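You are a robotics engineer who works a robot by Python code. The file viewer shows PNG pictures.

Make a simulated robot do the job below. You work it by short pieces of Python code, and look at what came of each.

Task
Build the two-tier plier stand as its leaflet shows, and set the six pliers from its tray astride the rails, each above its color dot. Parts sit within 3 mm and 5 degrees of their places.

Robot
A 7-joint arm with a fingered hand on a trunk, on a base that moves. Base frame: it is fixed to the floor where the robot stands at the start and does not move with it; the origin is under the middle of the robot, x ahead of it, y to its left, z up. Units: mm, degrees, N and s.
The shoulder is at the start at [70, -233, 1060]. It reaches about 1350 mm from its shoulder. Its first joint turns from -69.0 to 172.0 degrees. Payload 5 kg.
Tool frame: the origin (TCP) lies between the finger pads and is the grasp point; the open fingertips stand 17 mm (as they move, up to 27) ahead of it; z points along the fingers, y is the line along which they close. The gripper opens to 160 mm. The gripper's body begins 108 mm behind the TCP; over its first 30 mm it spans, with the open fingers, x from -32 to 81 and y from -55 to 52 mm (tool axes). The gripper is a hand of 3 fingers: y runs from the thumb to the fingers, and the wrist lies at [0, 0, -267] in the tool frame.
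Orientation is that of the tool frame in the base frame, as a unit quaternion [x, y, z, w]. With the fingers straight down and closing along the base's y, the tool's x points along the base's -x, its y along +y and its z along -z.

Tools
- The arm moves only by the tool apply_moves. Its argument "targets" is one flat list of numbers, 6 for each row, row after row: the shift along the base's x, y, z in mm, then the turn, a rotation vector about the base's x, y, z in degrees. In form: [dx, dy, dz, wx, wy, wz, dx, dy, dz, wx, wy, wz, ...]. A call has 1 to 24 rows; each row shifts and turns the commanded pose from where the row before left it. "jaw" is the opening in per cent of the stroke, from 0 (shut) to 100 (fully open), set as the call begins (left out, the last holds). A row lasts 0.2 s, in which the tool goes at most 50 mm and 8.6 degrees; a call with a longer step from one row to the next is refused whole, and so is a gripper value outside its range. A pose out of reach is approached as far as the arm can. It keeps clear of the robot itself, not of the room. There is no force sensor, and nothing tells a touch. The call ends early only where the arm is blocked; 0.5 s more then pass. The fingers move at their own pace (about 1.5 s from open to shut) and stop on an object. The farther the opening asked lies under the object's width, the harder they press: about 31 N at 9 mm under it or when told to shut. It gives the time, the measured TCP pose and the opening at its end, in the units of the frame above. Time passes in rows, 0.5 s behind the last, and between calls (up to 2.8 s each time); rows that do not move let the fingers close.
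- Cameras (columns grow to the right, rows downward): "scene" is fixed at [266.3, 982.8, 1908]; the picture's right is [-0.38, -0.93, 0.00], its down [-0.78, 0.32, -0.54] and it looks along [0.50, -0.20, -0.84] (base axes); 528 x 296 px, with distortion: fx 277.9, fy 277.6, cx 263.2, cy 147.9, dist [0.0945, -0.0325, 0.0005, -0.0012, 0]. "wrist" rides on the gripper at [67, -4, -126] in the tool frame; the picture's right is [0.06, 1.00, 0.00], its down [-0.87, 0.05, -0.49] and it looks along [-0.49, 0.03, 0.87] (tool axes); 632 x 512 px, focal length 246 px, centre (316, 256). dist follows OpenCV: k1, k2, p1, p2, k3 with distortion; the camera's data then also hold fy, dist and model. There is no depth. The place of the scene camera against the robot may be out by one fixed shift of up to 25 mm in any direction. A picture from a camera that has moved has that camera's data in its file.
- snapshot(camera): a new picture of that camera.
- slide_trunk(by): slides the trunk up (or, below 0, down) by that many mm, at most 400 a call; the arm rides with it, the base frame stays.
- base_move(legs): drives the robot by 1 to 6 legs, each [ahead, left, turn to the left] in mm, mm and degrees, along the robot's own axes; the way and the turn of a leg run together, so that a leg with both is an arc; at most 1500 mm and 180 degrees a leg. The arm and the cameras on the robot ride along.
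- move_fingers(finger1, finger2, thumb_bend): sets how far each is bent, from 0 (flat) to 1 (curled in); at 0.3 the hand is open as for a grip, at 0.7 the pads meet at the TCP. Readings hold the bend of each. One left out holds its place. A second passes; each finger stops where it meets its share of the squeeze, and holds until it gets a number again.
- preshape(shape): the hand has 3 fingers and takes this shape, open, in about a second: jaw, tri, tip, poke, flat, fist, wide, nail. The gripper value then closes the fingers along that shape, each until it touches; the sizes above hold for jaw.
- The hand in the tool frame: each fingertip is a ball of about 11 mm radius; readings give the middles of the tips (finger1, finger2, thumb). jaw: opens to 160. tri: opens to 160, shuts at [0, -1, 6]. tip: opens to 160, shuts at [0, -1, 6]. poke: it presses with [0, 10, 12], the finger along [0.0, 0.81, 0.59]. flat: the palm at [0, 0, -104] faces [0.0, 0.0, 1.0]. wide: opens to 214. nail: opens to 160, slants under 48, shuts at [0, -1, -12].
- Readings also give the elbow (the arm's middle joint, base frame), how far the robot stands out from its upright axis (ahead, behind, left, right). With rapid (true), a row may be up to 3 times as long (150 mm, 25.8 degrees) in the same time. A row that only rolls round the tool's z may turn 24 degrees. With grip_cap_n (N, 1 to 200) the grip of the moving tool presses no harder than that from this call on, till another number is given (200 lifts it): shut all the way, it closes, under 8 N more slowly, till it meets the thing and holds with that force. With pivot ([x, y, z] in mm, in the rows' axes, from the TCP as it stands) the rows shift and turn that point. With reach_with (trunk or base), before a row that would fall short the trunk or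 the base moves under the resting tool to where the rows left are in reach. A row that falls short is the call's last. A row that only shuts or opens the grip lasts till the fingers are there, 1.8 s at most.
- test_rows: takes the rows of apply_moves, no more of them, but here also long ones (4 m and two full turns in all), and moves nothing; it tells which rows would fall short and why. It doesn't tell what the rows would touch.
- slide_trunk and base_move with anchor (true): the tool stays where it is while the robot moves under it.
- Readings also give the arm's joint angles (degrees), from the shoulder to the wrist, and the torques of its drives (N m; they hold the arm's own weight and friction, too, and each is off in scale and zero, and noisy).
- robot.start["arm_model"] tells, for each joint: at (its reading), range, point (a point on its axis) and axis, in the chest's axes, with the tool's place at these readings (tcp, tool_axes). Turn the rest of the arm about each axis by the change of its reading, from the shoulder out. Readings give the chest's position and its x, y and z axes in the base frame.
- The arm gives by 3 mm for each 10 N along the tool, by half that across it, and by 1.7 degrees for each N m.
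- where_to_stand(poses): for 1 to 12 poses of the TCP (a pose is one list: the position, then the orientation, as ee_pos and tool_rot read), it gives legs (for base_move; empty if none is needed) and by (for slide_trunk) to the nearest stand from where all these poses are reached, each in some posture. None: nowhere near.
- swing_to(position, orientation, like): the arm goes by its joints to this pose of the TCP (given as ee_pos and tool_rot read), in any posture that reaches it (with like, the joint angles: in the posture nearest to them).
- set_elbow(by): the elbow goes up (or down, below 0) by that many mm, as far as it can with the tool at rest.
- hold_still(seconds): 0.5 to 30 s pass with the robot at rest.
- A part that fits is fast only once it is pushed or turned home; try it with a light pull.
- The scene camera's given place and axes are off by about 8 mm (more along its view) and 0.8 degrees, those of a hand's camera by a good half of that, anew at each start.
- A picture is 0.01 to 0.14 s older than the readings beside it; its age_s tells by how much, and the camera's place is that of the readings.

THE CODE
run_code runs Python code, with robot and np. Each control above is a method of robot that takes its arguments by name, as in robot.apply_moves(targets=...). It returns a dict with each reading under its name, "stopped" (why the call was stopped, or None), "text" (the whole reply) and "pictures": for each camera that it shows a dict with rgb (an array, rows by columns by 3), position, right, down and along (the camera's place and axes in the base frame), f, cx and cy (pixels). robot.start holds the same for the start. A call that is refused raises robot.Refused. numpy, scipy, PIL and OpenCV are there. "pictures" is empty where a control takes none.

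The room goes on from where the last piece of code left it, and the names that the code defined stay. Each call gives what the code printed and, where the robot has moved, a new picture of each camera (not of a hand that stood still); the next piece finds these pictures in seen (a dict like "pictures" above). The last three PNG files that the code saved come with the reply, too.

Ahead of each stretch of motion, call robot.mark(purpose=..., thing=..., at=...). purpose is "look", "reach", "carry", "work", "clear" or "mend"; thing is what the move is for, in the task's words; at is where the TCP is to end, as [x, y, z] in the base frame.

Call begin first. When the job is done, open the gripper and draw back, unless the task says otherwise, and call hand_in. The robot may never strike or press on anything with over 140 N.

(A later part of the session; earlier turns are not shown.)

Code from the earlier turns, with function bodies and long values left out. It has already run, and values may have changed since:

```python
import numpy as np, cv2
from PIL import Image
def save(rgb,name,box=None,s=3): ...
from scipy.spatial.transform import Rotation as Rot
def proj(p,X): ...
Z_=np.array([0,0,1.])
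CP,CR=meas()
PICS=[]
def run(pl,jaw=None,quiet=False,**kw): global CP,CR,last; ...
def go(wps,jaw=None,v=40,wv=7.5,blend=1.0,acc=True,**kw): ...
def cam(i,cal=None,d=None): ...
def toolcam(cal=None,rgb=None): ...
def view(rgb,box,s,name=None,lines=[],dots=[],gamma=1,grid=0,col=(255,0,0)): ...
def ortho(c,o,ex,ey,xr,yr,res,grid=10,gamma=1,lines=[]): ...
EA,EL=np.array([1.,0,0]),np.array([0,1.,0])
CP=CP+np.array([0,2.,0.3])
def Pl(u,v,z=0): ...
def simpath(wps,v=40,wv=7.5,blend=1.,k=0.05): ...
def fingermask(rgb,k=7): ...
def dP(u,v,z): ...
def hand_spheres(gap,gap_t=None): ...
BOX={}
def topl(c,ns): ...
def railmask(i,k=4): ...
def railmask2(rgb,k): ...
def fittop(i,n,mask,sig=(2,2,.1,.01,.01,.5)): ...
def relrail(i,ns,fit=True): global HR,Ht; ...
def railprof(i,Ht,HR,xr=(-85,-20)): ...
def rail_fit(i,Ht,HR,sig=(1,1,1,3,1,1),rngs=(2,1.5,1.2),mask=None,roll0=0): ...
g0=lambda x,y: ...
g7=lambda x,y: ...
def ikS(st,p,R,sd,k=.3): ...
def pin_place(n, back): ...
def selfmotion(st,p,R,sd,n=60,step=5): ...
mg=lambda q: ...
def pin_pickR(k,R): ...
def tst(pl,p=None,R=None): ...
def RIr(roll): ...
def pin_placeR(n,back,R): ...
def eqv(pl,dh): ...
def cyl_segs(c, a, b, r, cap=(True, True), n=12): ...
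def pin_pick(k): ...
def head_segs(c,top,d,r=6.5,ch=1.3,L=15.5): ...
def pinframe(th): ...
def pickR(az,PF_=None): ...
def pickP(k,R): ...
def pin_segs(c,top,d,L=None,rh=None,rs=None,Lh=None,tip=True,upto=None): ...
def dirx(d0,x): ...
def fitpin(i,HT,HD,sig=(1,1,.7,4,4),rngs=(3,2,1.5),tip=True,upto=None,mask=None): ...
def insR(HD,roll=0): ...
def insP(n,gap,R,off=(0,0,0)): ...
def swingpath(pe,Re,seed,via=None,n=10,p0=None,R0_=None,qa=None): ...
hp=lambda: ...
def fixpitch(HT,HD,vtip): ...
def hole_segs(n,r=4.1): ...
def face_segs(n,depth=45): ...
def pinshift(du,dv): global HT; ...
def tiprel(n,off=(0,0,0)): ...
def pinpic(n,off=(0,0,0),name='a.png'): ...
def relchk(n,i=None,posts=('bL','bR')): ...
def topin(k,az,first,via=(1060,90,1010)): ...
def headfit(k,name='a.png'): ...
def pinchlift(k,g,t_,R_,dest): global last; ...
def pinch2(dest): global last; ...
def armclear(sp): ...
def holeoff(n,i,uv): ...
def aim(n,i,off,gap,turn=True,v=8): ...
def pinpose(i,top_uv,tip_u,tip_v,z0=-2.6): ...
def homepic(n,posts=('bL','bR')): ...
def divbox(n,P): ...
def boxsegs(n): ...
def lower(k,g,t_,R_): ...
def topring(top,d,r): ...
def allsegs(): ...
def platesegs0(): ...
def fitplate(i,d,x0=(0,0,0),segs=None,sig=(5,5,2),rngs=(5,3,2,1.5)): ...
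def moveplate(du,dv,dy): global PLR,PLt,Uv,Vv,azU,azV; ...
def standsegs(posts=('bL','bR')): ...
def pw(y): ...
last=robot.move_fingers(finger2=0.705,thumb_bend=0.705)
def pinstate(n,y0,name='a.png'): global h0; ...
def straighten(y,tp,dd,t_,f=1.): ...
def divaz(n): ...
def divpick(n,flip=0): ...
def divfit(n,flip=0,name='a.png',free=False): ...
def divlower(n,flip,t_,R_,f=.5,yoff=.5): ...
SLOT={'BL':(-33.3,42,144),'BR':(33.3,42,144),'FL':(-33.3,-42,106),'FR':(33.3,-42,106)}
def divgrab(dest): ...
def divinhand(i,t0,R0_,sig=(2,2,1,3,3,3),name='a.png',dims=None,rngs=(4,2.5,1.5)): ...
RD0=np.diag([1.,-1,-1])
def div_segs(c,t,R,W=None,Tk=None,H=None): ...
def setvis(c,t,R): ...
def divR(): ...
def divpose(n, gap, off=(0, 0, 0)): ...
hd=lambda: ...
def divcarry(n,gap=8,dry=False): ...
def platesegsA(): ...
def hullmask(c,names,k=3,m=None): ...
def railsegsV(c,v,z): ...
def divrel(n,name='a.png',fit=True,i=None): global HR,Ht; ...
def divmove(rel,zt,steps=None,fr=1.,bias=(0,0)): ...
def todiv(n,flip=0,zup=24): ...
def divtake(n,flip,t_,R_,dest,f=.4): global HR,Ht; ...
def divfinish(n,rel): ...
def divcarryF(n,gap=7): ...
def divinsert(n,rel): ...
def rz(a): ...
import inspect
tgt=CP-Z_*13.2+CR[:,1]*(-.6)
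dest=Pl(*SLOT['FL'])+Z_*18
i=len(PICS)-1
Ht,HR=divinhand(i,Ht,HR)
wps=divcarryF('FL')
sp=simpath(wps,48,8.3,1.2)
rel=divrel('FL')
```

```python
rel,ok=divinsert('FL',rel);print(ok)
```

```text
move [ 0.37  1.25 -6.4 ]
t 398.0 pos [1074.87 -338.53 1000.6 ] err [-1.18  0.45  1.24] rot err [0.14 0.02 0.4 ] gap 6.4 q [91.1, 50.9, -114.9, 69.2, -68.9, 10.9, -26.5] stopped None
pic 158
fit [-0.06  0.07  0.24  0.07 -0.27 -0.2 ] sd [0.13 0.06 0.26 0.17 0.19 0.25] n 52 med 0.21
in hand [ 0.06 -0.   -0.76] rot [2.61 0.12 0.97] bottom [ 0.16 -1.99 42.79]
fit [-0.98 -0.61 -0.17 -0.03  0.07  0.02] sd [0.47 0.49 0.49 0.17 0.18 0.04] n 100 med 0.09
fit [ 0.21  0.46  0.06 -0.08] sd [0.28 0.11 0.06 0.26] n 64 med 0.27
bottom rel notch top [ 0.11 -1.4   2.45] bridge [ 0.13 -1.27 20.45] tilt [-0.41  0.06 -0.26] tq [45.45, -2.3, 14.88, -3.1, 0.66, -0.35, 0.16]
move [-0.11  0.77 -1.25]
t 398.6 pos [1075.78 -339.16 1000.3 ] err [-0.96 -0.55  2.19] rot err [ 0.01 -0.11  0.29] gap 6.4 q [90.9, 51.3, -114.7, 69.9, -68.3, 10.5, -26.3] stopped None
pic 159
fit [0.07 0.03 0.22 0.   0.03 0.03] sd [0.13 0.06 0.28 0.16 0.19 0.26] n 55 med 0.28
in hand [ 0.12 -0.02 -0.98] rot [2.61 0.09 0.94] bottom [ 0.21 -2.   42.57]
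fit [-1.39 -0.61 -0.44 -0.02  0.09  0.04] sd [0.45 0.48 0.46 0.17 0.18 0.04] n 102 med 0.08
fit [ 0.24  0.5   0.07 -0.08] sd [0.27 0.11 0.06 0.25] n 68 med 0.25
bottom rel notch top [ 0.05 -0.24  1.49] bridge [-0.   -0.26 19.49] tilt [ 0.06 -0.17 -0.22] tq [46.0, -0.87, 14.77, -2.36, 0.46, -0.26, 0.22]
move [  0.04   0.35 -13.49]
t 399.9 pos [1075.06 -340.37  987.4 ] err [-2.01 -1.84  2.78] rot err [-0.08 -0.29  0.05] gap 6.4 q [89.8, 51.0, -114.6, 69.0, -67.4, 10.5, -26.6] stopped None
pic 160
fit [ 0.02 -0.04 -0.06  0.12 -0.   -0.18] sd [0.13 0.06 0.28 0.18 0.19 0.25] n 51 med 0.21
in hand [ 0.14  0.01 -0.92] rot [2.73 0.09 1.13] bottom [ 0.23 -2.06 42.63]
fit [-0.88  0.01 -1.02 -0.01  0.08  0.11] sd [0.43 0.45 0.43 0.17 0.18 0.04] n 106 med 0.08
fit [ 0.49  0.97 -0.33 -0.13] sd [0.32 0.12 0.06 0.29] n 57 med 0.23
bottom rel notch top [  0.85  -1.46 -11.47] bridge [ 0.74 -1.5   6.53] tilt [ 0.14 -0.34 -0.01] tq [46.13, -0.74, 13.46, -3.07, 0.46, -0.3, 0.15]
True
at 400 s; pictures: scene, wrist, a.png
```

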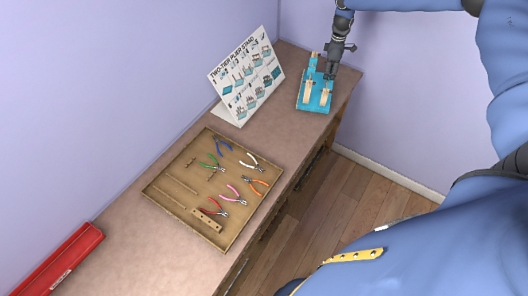

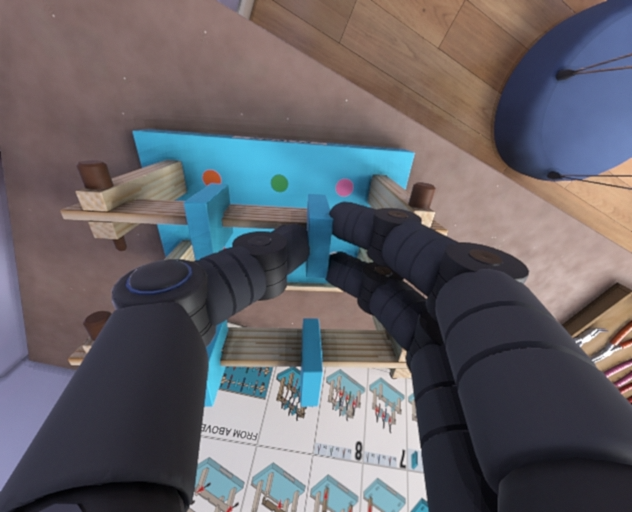

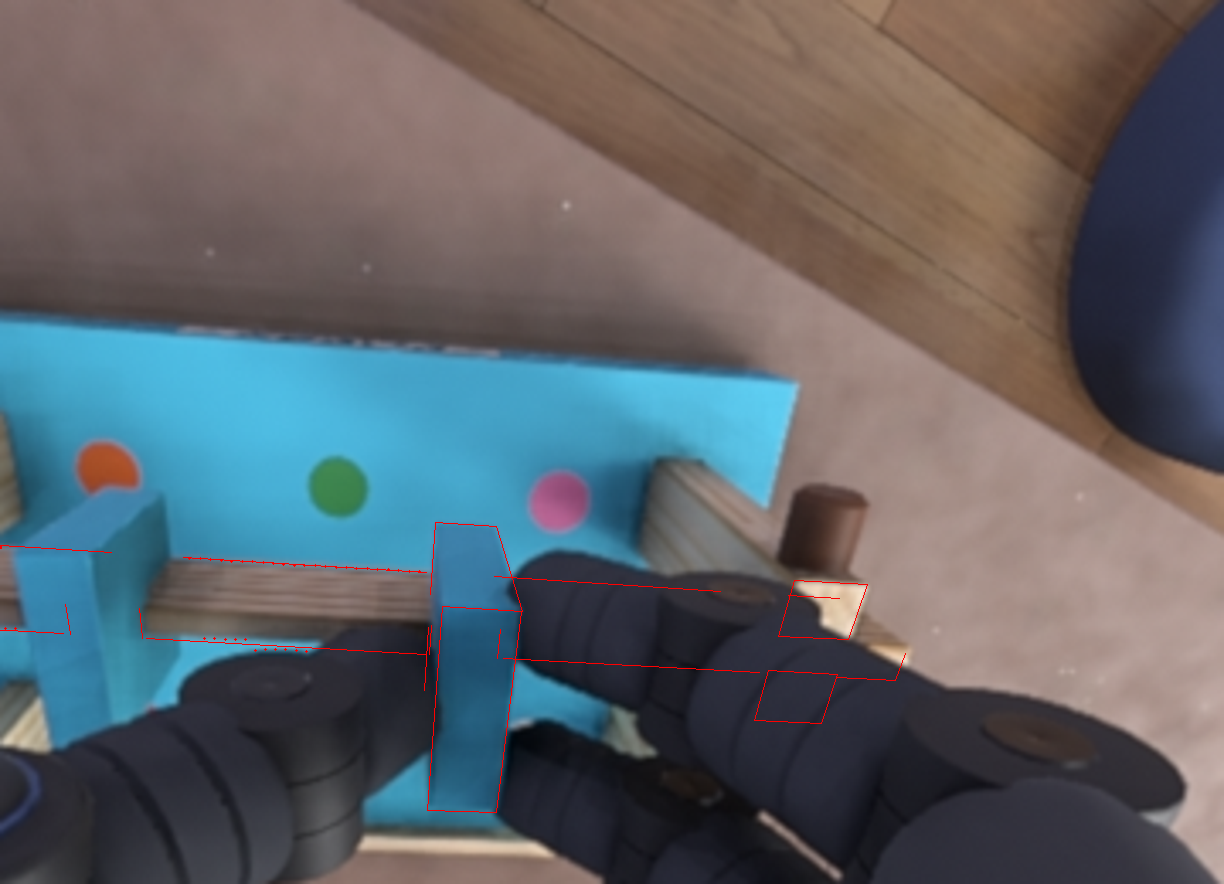

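```python
b,br,rv,t_,R_,nt,rR=rel
rel2=(b,br,rv,t_,R_,Pl(*SLOT['FL'])+dP(.9,-1.8,0),rR)
divfinish('FL',rel2)
```

```text
move [ -0.54   1.08 -11.61]
t 400.6 pos [1076.18 -339.8   974.7 ] err [-1.72 -2.16  1.69] rot err [ 0.17 -0.09 -0.05] gap 6.4 q [88.9, 50.6, -114.6, 68.2, -66.8, 10.5, -26.8] stopped None
t 402.0 pos [1076.02 -339.33  976.3 ] err [-1.88 -1.69  2.59] rot err [-0.05 -0.06 -0.04] gap 27.8 q [89.0, 50.5, -114.5, 68.2, -66.8, 10.5, -26.8] stopped None
t 403.5 pos [1076.53 -338.95 1002.8 ] err [-1.37 -1.31  1.09] rot err [ 0.05 -0.19 -0.05] gap 26.0 q [90.8, 51.3, -113.9, 69.6, -69.0, 10.4, -26.6] stopped None
pic 161
fit [-0.44  0.29  0.87 -0.03  0.02  0.17] sd [0.46 0.47 0.4  0.16 0.18 0.04] n 106 med 0.1
fit [-0.94  0.42 -0.41  0.05 -0.1  -2.22] sd [0.23 0.07 0.54 0.22 0.27 0.29] n 60 med 0.35
divider top vs nominal [ 0.42  0.94 -0.41] tilt [ 0.05 -0.1  -2.22]
at 403 s; pictures: scene, wrist, a.png
```

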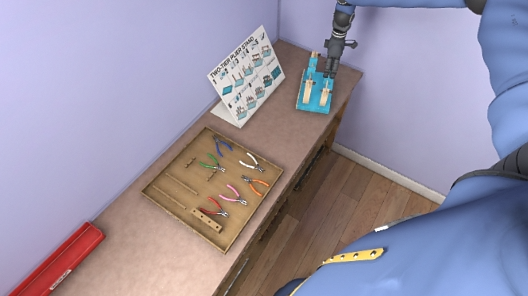

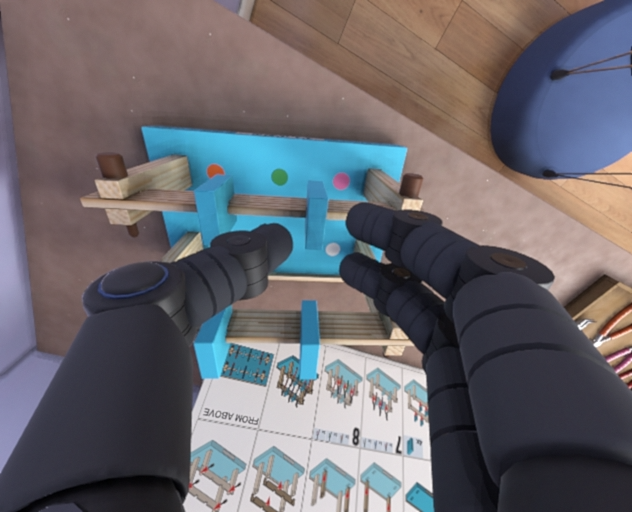

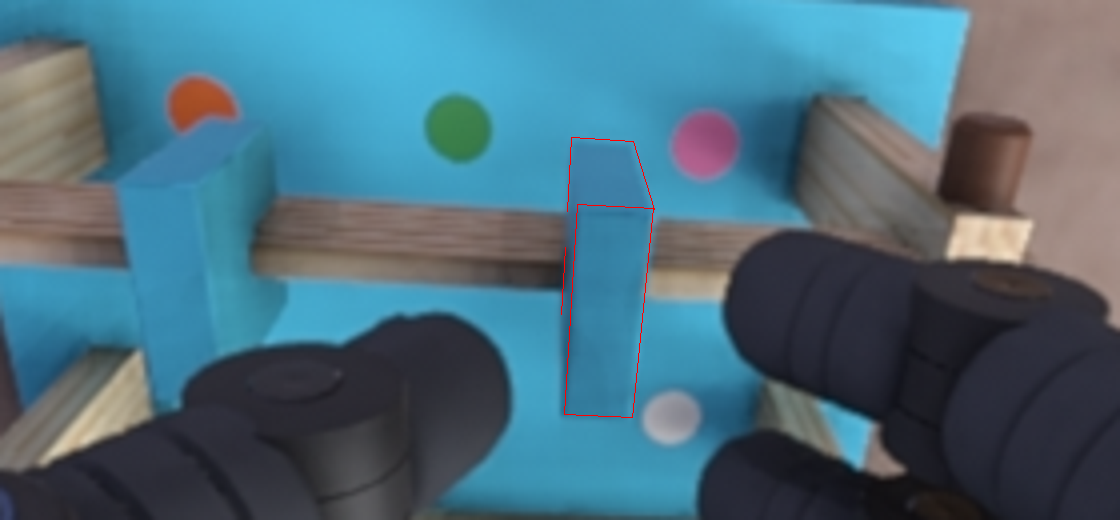

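```python
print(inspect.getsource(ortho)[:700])
save(PICS[1]['rgb'],'a.png',None,2)
save(PICS[2]['rgb'],'b.png',None,2)
```

```text
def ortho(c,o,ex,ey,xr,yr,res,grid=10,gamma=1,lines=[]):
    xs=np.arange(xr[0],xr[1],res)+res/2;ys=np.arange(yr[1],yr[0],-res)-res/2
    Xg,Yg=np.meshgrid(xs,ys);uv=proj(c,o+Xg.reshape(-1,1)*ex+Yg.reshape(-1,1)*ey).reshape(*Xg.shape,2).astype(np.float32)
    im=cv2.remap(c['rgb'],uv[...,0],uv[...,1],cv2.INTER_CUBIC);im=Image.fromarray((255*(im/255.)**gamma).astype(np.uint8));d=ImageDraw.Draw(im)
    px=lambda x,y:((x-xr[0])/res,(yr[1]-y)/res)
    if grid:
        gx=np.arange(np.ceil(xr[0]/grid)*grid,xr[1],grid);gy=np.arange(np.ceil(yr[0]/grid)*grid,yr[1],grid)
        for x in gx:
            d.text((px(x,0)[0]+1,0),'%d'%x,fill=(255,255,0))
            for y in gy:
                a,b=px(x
at 403 s; pictures: a.png, b.png
```

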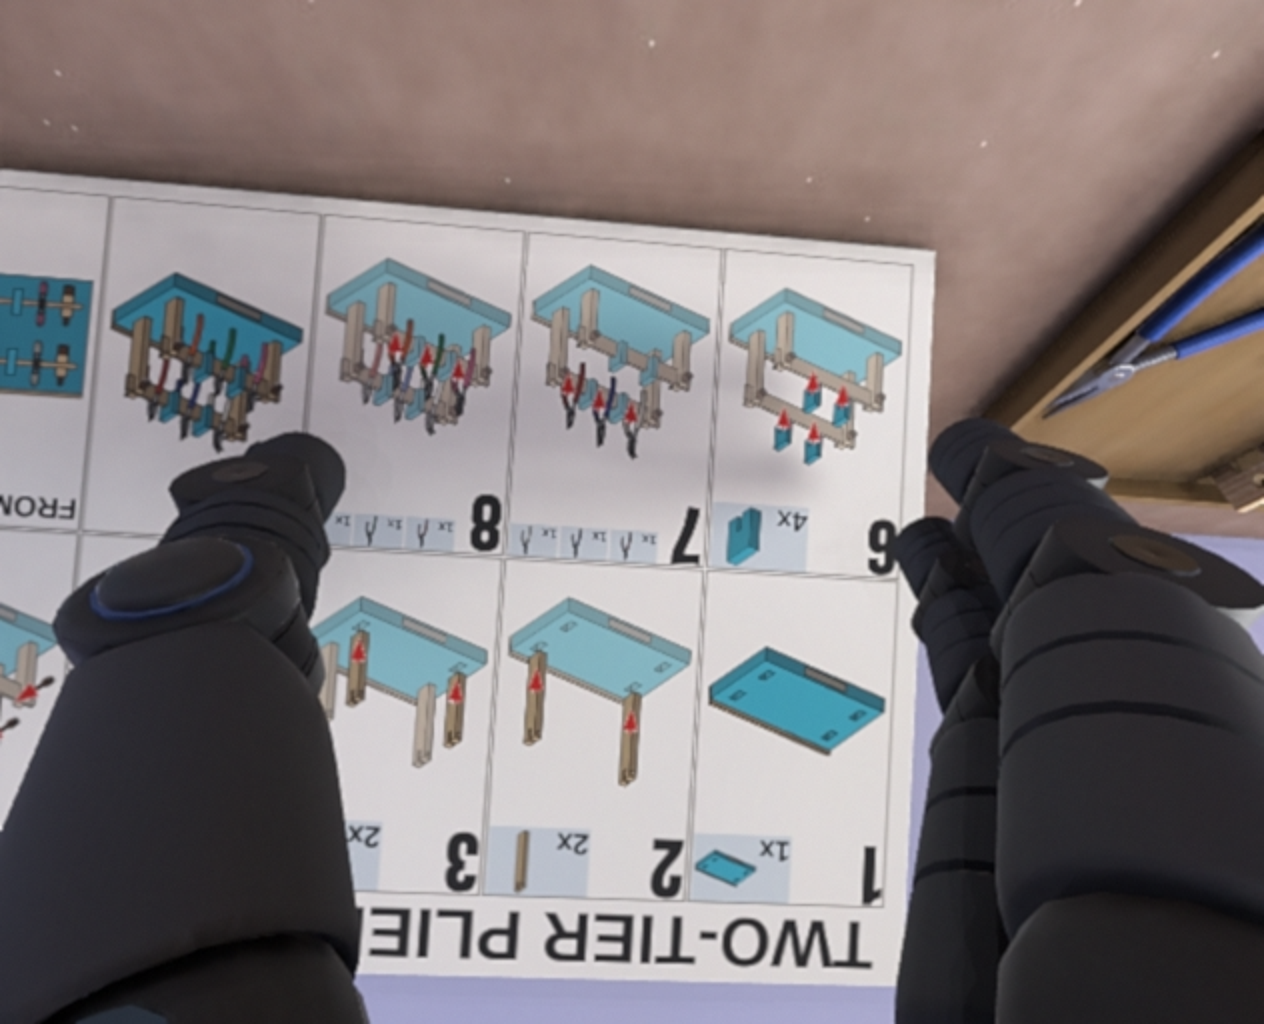

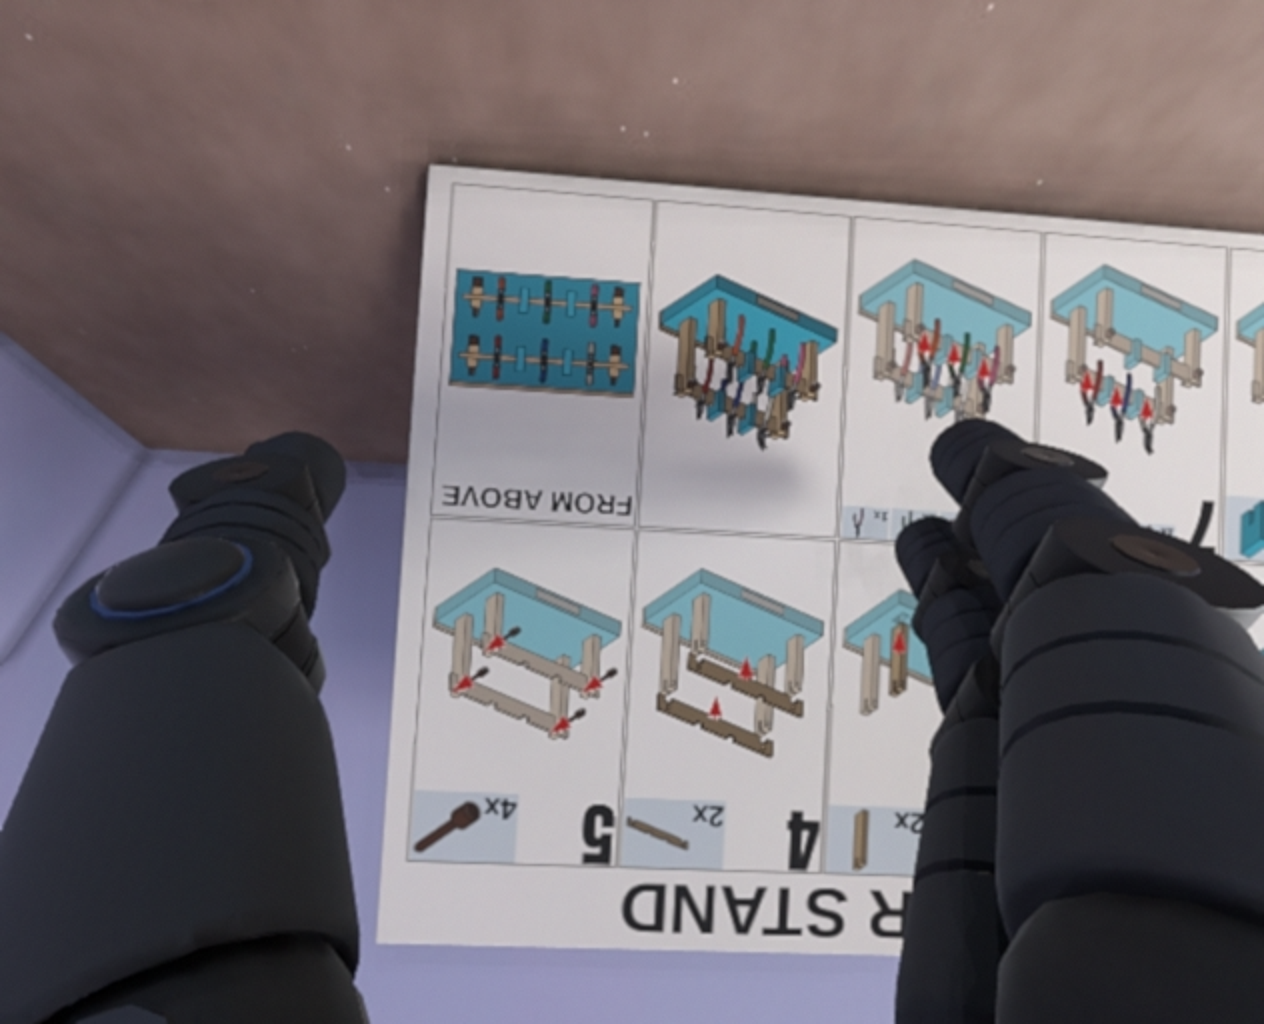

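```python
def topv(i,ar,lr,res=.4,z=831,grid=20,gamma=.8,lines=[]):
    # x axis = -l (to the right), y axis = a
    return ortho(cam(i),np.array([0,0,z]),-EL,EA,(-lr[1],-lr[0]),ar,res,grid,gamma,lines)
ims=[topv(i,(1020,1480),(120,560),.75,grid=40) for i in (7,68,131,156)]
Image.fromarray(np.vstack([np.hstack(ims[:2]),np.hstack(ims[2:])])).save('a.png')
ims=[topv(i,(1020,1480),(120,560),.75,grid=40) for i in (119,142,52,89)]
Image.fromarray(np.vstack([np.hstack(ims[:2]),np.hstack(ims[2:])])).save('b.png')
```

```text
at 403 s; pictures: a.png, b.png
```

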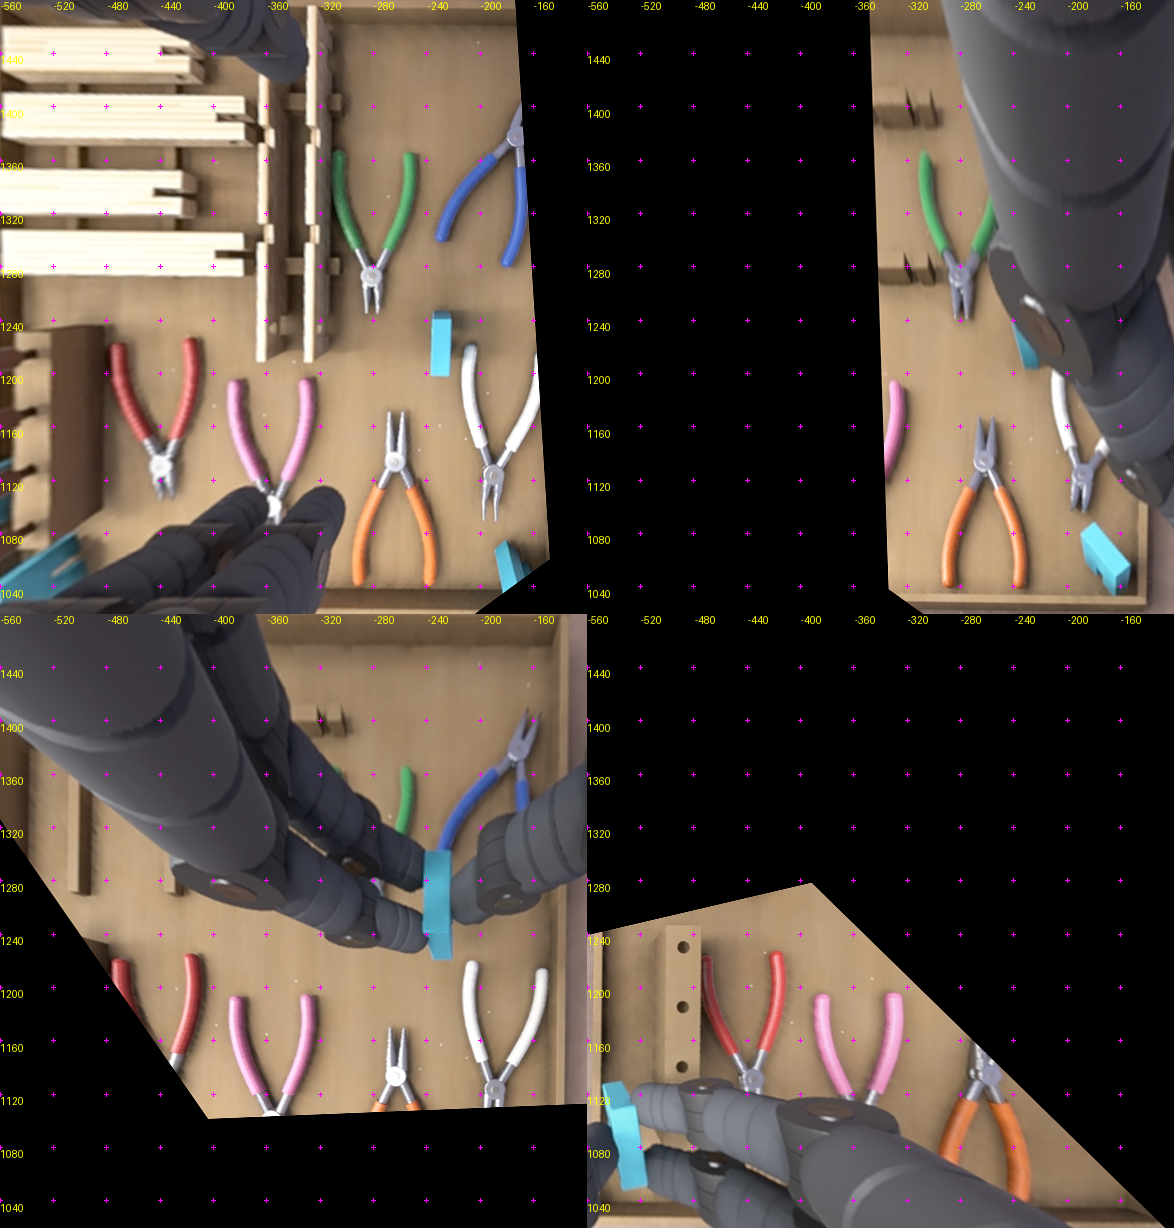

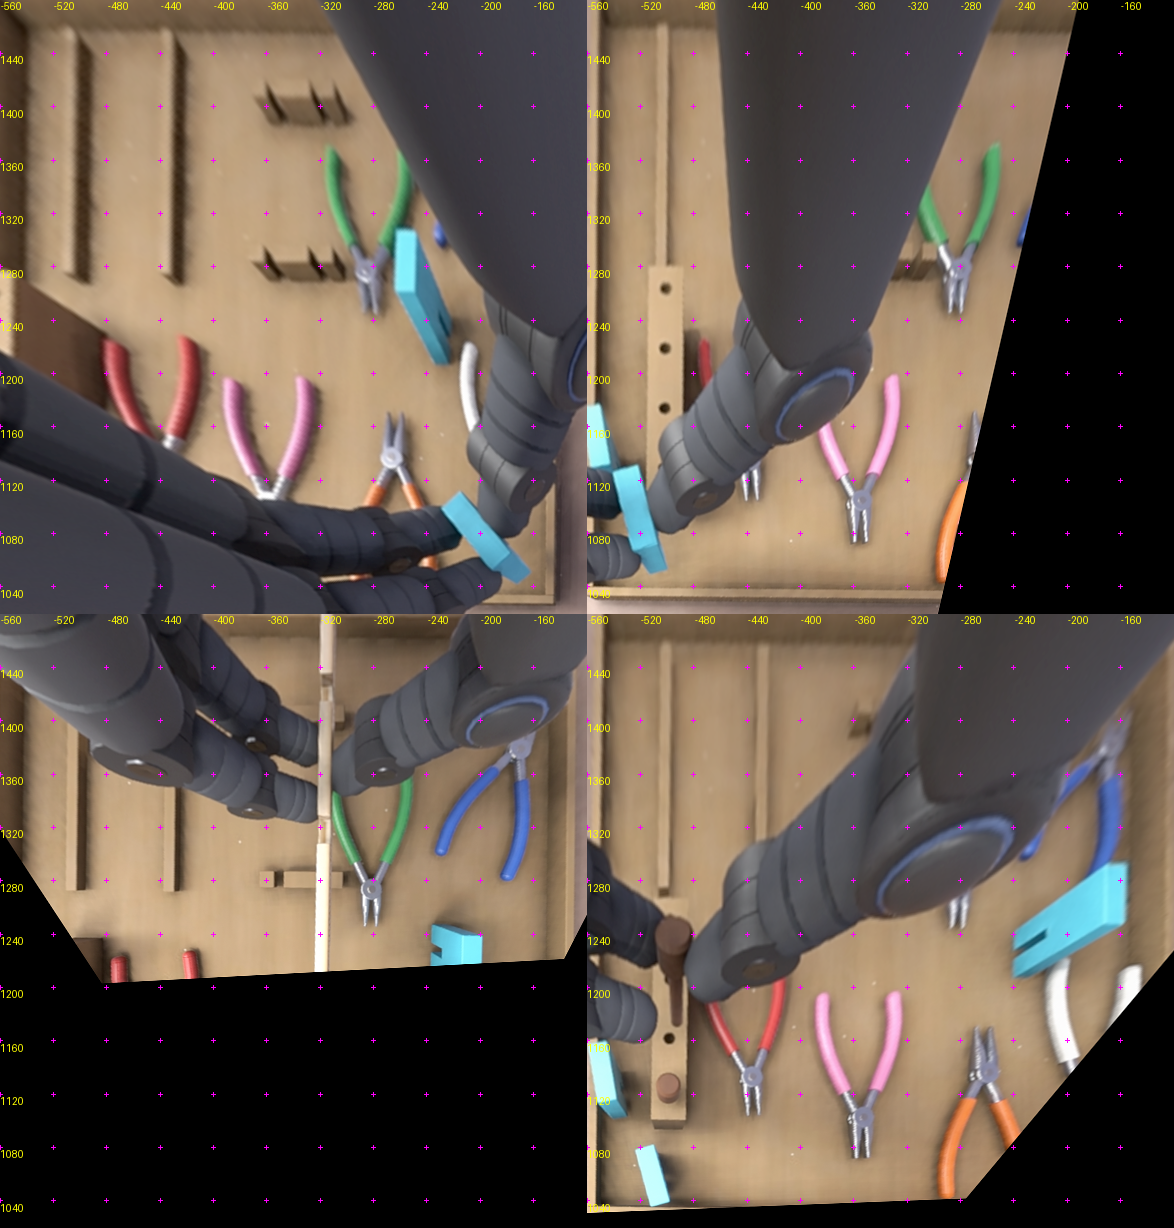

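```python
PP={'red':(1130,440,182),'pink':(1100,354,180),'green':(1272,281,180),'white':(1123,190,177),'orange':(1134,263,0),'blue':(1380,171,-22)}
def plv(i,n,res=.2,z=831,xr=(-45,45),yr=(-105,50),grid=10,gamma=.9):
    a,l,az=PP[n];h=np.array([np.cos(np.radians(az)),np.sin(np.radians(az)),0]);e=np.cross(h,Z_)
    return ortho(cam(i),np.array([a,l,z]),e,h,xr,yr,res,grid,gamma)
Image.fromarray(np.hstack([plv(7,'red'),plv(7,'green'),plv(7,'orange')])).save('a.png')
Image.fromarray(np.hstack([plv(89,'pink'),plv(7,'white'),plv(131,'blue')])).save('b.png')
Image.fromarray(np.hstack([plv(127,'white'),plv(52,'blue'),plv(52,'green')])).save('c.png')
```

```text
at 403 s; pictures: a.png, b.png, c.png
```

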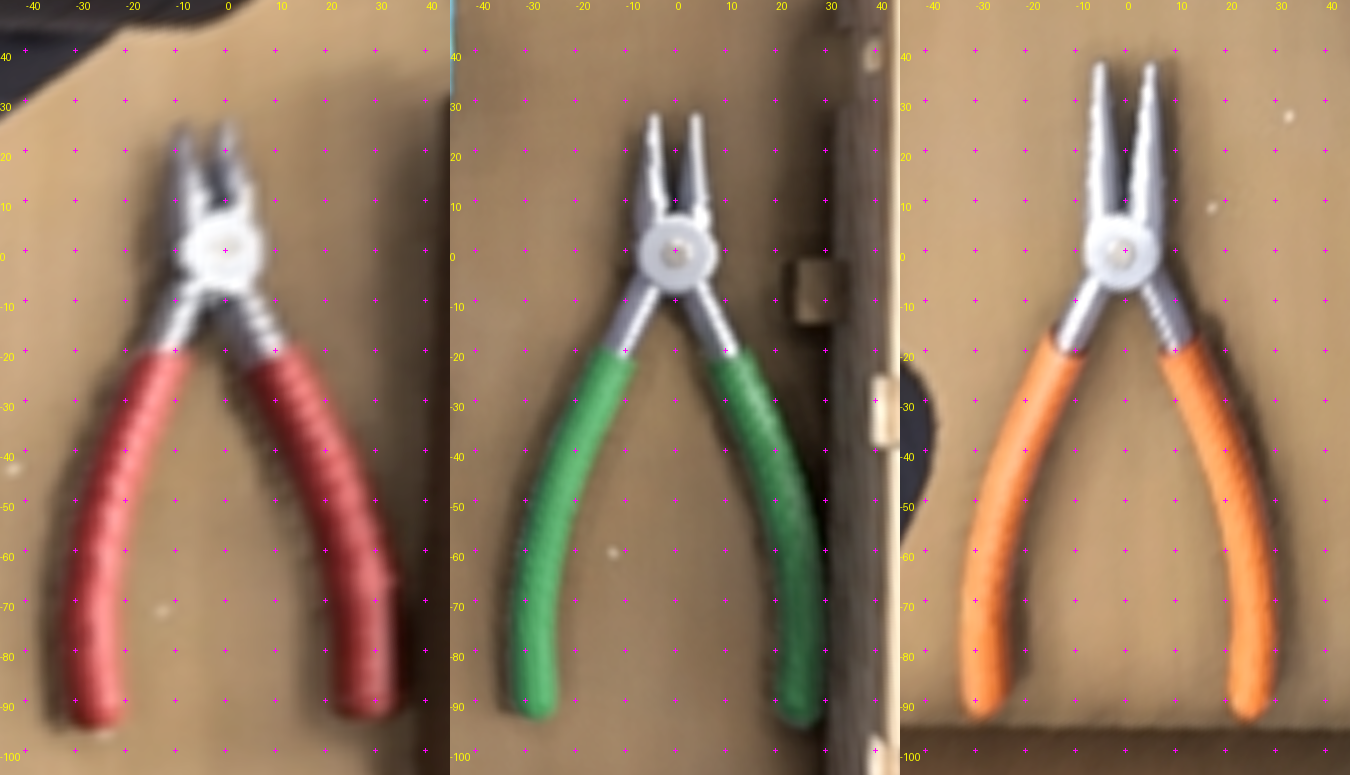

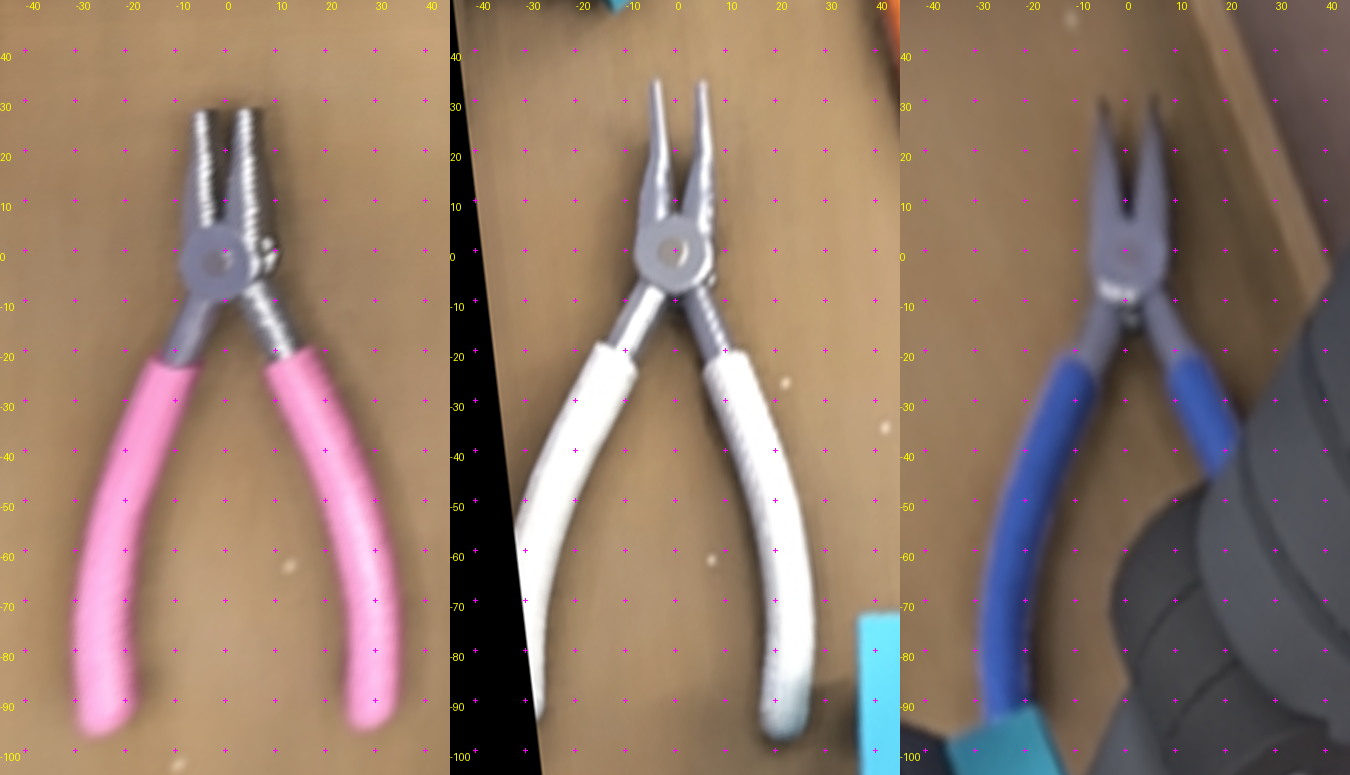

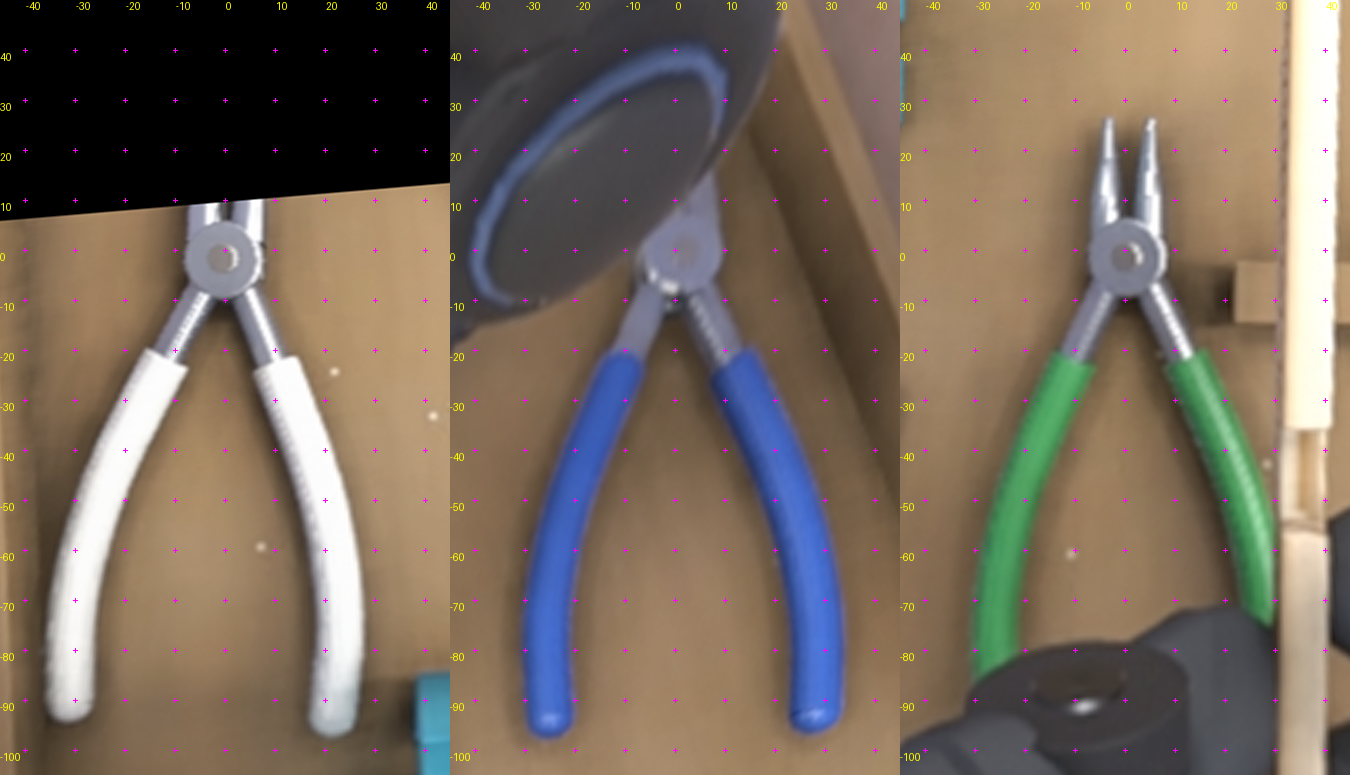

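```python
print(last['text'])
for i in (0,1,7,41,60,66,67,99,152,156,161): print(i,PICS[i].get('tips',np.zeros(0)).tolist())
tc=toolcam(rgb=PICS[152]['rgb'])
def ballc(tc,p,r):
    d=p-tc['position'];D=np.linalg.norm(d);d=d/D;e1=np.cross(d,[0,1,0]);e1/=np.linalg.norm(e1);e2=np.cross(d,e1);th=np.linspace(0,2*np.pi,50)
    return proj(tc,p+(np.outer(np.cos(th),e1)+np.outer(np.sin(th),e2))*r*D/np.sqrt(D*D-r*r))
tp=PICS[152]['tips']
view(PICS[152]['rgb'],(220,180,420,320),6,'a.png',lines=[ballc(tc,tp[0],9.3),ballc(tc,tp[1],9.3),ballc(tc,tp[2],11.3)],gamma=.6);
```

```text
time: 403.5
ee_pos: [1078.6, 332.3, 1002.8]
tool_rot: [-0.468, 0.883, 0.021, -0.008]
finger_gap: 26.0
shape: tip
bend: [0.63, 0.63, 0.64]
fingertips: [[15.1, 24.3, 7.5], [-15.2, 23.7, 6.9], [-0.3, -24.4, 4.6]]
joint angles: [90.8, 51.3, -113.9, 69.6, -69.0, 10.4, -26.6]
joint torques: [46.2, -0.71, 15.72, -2.92, 0.49, -0.35, 0.26]
elbow: [700.6, 200.7, 1521.1]
joints allow a turn about the tool's z of: [200.0, -150.0]
trunk travel left (down, up): [-914.0, 26.0]
robot x, y, heading: [149.4, 767.4, 9.5]
stands out: [909.0, 280.0, 280.0, 750.0]
chest position: [160.8, 761.9, 1530.3]
chest axes: [[0.9859, 0.1673, -0.0048], [-0.1672, 0.9859, 0.0054], [0.0057, -0.0046, 1.0]]
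0 []
1 []
7 [[15.2, 89.4, 6.0], [-15.1, 89.9, 7.0], [0.4, -91.6, 4.4]]
41 [[14.9, 19.6, 6.2], [-15.4, 18.4, 5.7], [-0.4, -21.0, 5.0]]
60 [[15.1, 19.9, 5.8], [-15.8, 19.9, 6.7], [-0.2, -22.3, 4.6]]
66 [[15.0, 18.7, 5.5], [-15.7, 15.5, 8.2], [0.1, -11.8, 5.5]]
67 [[15.0, 18.7, 5.5], [-15.5, 15.8, 9.0], [0.1, -10.5, 4.9]]
99 [[15.6, 22.0, 5.1], [-15.0, 13.8, 7.4], [-0.2, -13.0, 7.2]]
152 [[14.9, 18.9, 5.8], [-14.0, 19.2, 6.0], [-0.5, -21.0, 4.8]]
156 [[15.3, 14.9, 6.4], [-15.6, 13.4, 6.2], [0.5, -14.4, 4.7]]
161 [[15.1, 24.3, 7.5], [-15.2, 23.7, 6.9], [-0.3, -24.4, 4.6]]
at 403 s; pictures: a.png
```

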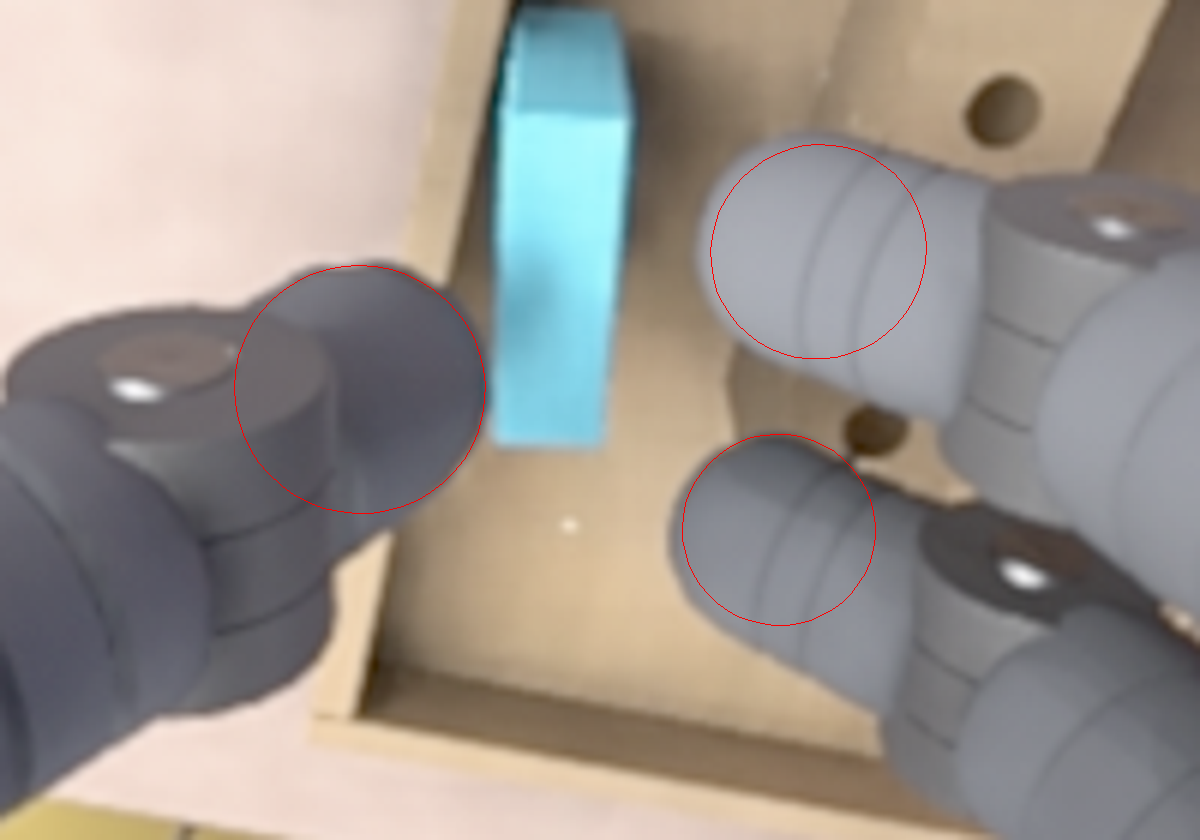

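```python
def tipz(i,j,r,s=12,w=24):
    tc=toolcam(rgb=PICS[i]['rgb']);tp=PICS[i]['tips'];u,v=proj(tc,tp[j])[0].round().astype(int)
    return view(PICS[i]['rgb'],(u-w,v-w,u+w,v+w),s*24/w,None,lines=[ballc(tc,tp[j],r)],gamma=.55)
rows=[]
for i in (7,161,153):
    rows.append(np.hstack([tipz(i,2,11.3,9,32),tipz(i,0,10.3,9,32),tipz(i,1,10.3,9,32)]))
Image.fromarray(np.vstack(rows)).save('a.png')
print([(i,PICS[i]['tips'][0,1]) for i in range(len(PICS)) if 'tips' in PICS[i] and len(PICS[i]['tips']) and PICS[i]['tips'][0,1]>25])
```

```text
[(3, np.float64(89.4)), (4, np.float64(89.4)), (5, np.float64(89.4)), (6, np.float64(89.4)), (7, np.float64(89.4)), (8, np.float64(39.2)), (9, np.float64(32.5)), (18, np.float64(30.5)), (19, np.float64(27.4)), (20, np.float64(27.4)), (27, np.float64(30.4)), (34, np.float64(28.7)), (64, np.float64(35.2))]
at 403 s; pictures: a.png
```

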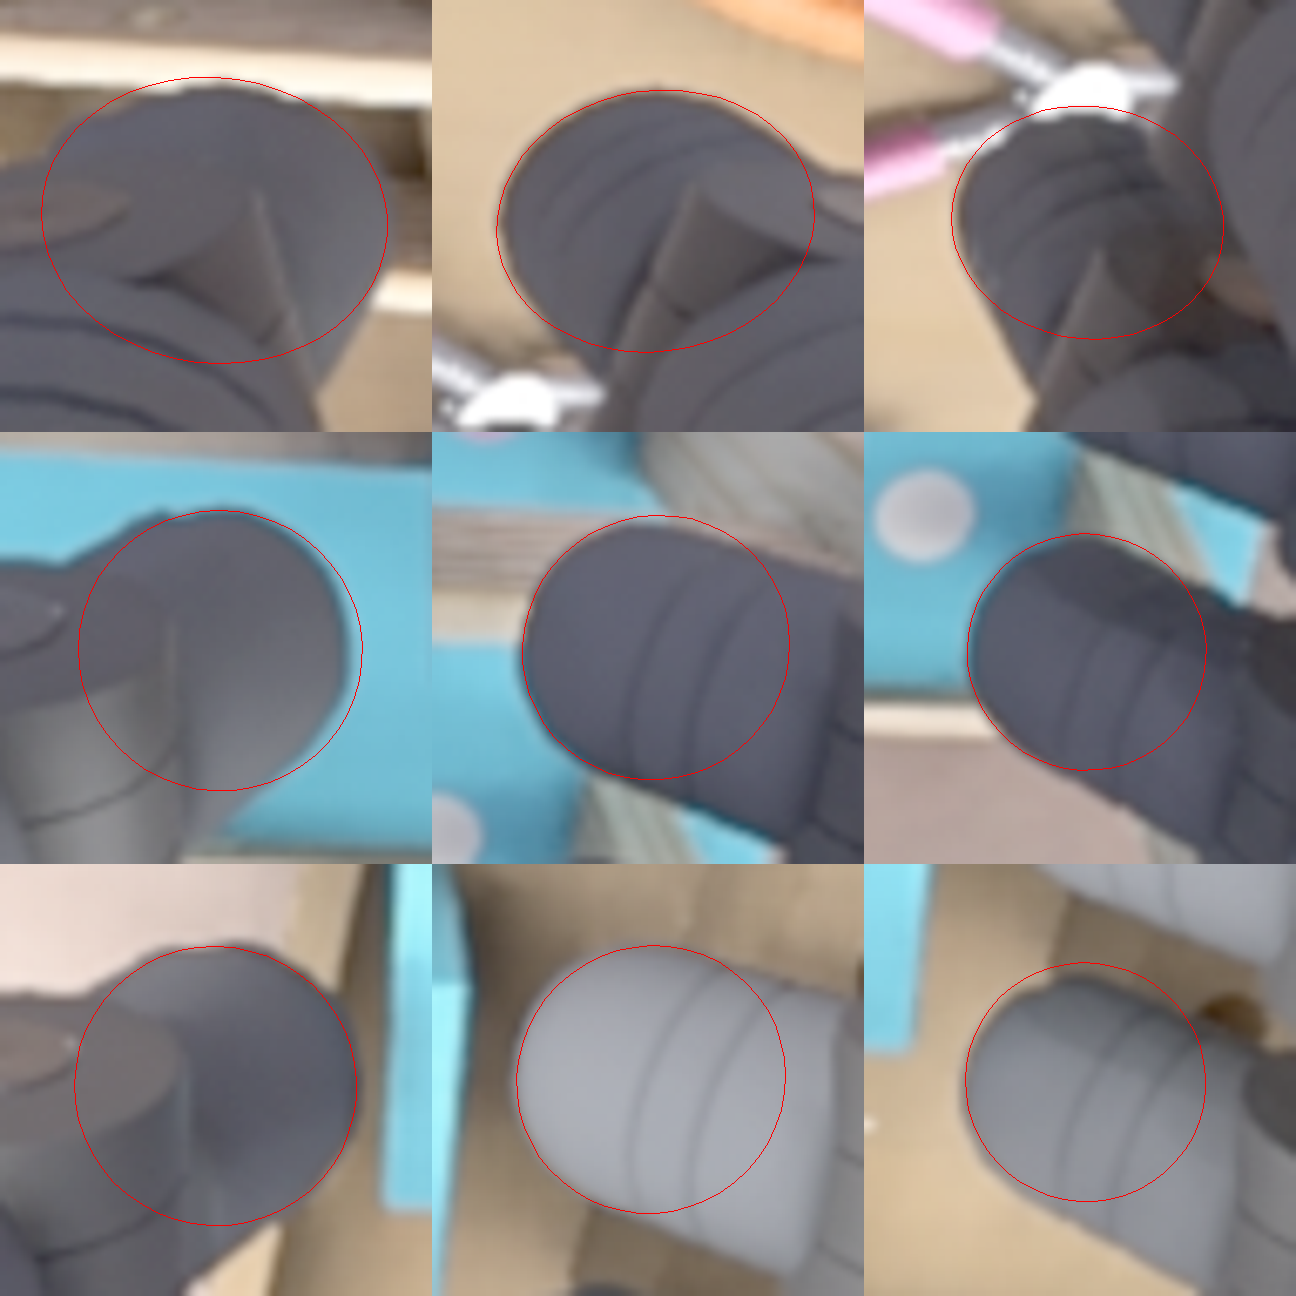

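```python
tc=toolcam(rgb=PICS[161]['rgb'])
S=hand_spheres(26)
view(PICS[161]['rgb'],(0,150,632,512),2,'a.png',lines=[ballc(tc,s[:3],s[3]) for s in S[[0,4,9,14,15,19,24,29,30,34,39,44]] if (s[:3]-tc['position'])@tc['along']>25],gamma=.6,grid=40)
# side-ish views of pliers
def pz(i,n,w=22,s=9):
    c_=cam(i);u,v=proj(c_,np.array([*PP[n][:2],831.]))[0].round().astype(int)
    return view(c_['rgb'],(u-w,v-w,u+w,v+w),s,None,gamma=.8,grid=10)
out=[]
for n in PP:
    L=[]
    for i in range(3,len(PICS)):
        if PICS[i].get('cam')!='wrist': continue
        c_=cam(i);p=np.array([*PP[n][:2],831.]);d=p-c_['position']
        if d@c_['along']<30: continue
        u,v=proj(c_,p)[0]
        if 15<u<617 and 15<v<497:
            m=fingermask(c_['rgb'],9)
            if m[int(v)-12:int(v)+12,int(u)-12:int(u)+12].mean()>.9: L.append((i,int(np.linalg.norm(d)),int(np.degrees(np.arcsin(-d[2]/np.linalg.norm(d))))))
    print(n,[l for l in L if l[1]<330])
```

```text
red [(19, 329, 27), (28, 277, 39), (60, 197, 74), (65, 162, 67), (66, 162, 67), (67, 210, 73), (78, 197, 62), (79, 173, 59), (80, 223, 66), (87, 199, 61), (88, 176, 57), (89, 222, 64), (99, 211, 73), (100, 211, 73)]
pink [(8, 263, 41), (11, 271, 43), (78, 245, 45), (79, 224, 41), (80, 266, 50), (87, 233, 48), (88, 213, 44), (89, 251, 53), (138, 243, 47), (139, 229, 42), (140, 226, 42), (141, 226, 42), (142, 253, 48)]
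green [(7, 240, 77), (19, 191, 52), (41, 183, 69), (42, 173, 67), (43, 154, 64), (44, 197, 70), (51, 173, 80), (52, 187, 80), (60, 320, 36), (61, 290, 30), (62, 289, 31), (63, 324, 40), (64, 309, 37), (65, 301, 29), (66, 301, 29), (67, 329, 37)]
white [(7, 283, 56), (68, 307, 56), (127, 184, 73), (131, 201, 73)]
orange [(7, 276, 58), (68, 327, 51), (78, 317, 33), (79, 301, 29), (87, 305, 35), (89, 319, 39), (116, 259, 44), (117, 238, 39), (118, 238, 40), (119, 265, 46), (127, 183, 74), (128, 163, 72), (129, 159, 71), (130, 159, 72), (131, 200, 75)]
blue [(42, 259, 38), (43, 247, 34), (44, 276, 42), (127, 283, 38), (128, 269, 35), (129, 267, 34), (130, 267, 34), (131, 293, 41)]
at 403 s; pictures: a.png
```

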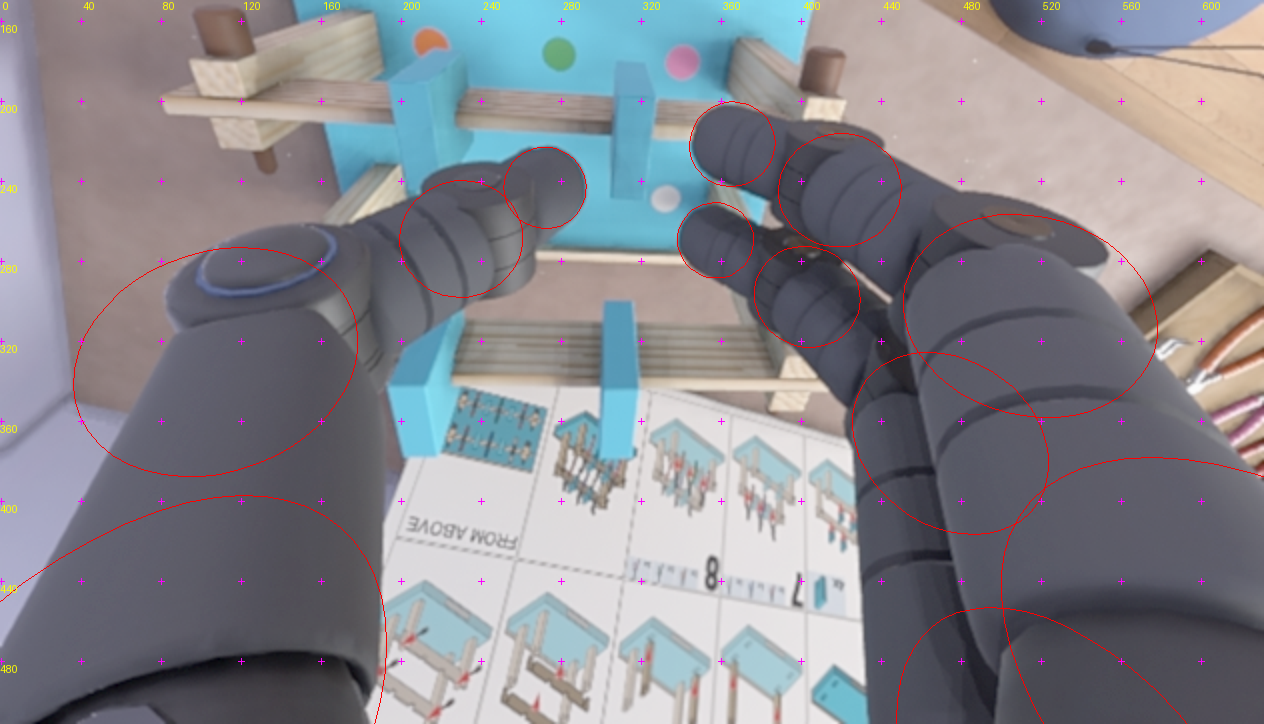

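```python
for nm,i in (('a.png',156),('b.png',8),('c.png',7)):
    view(PICS[i]['rgb'],(0,170,632,400),2.5,nm,gamma=.55,grid=20)
print(PICS[8]['tips'],PICS[156]['tips'])
```

```text
[[ 14.9  39.2   6. ]
 [-14.7  38.8   5.6]
 [  0.1 -53.1   4.7]] [[ 15.3  14.9   6.4]
 [-15.6  13.4   6.2]
 [  0.5 -14.4   4.7]]
at 403 s; pictures: a.png, b.png, c.png
```

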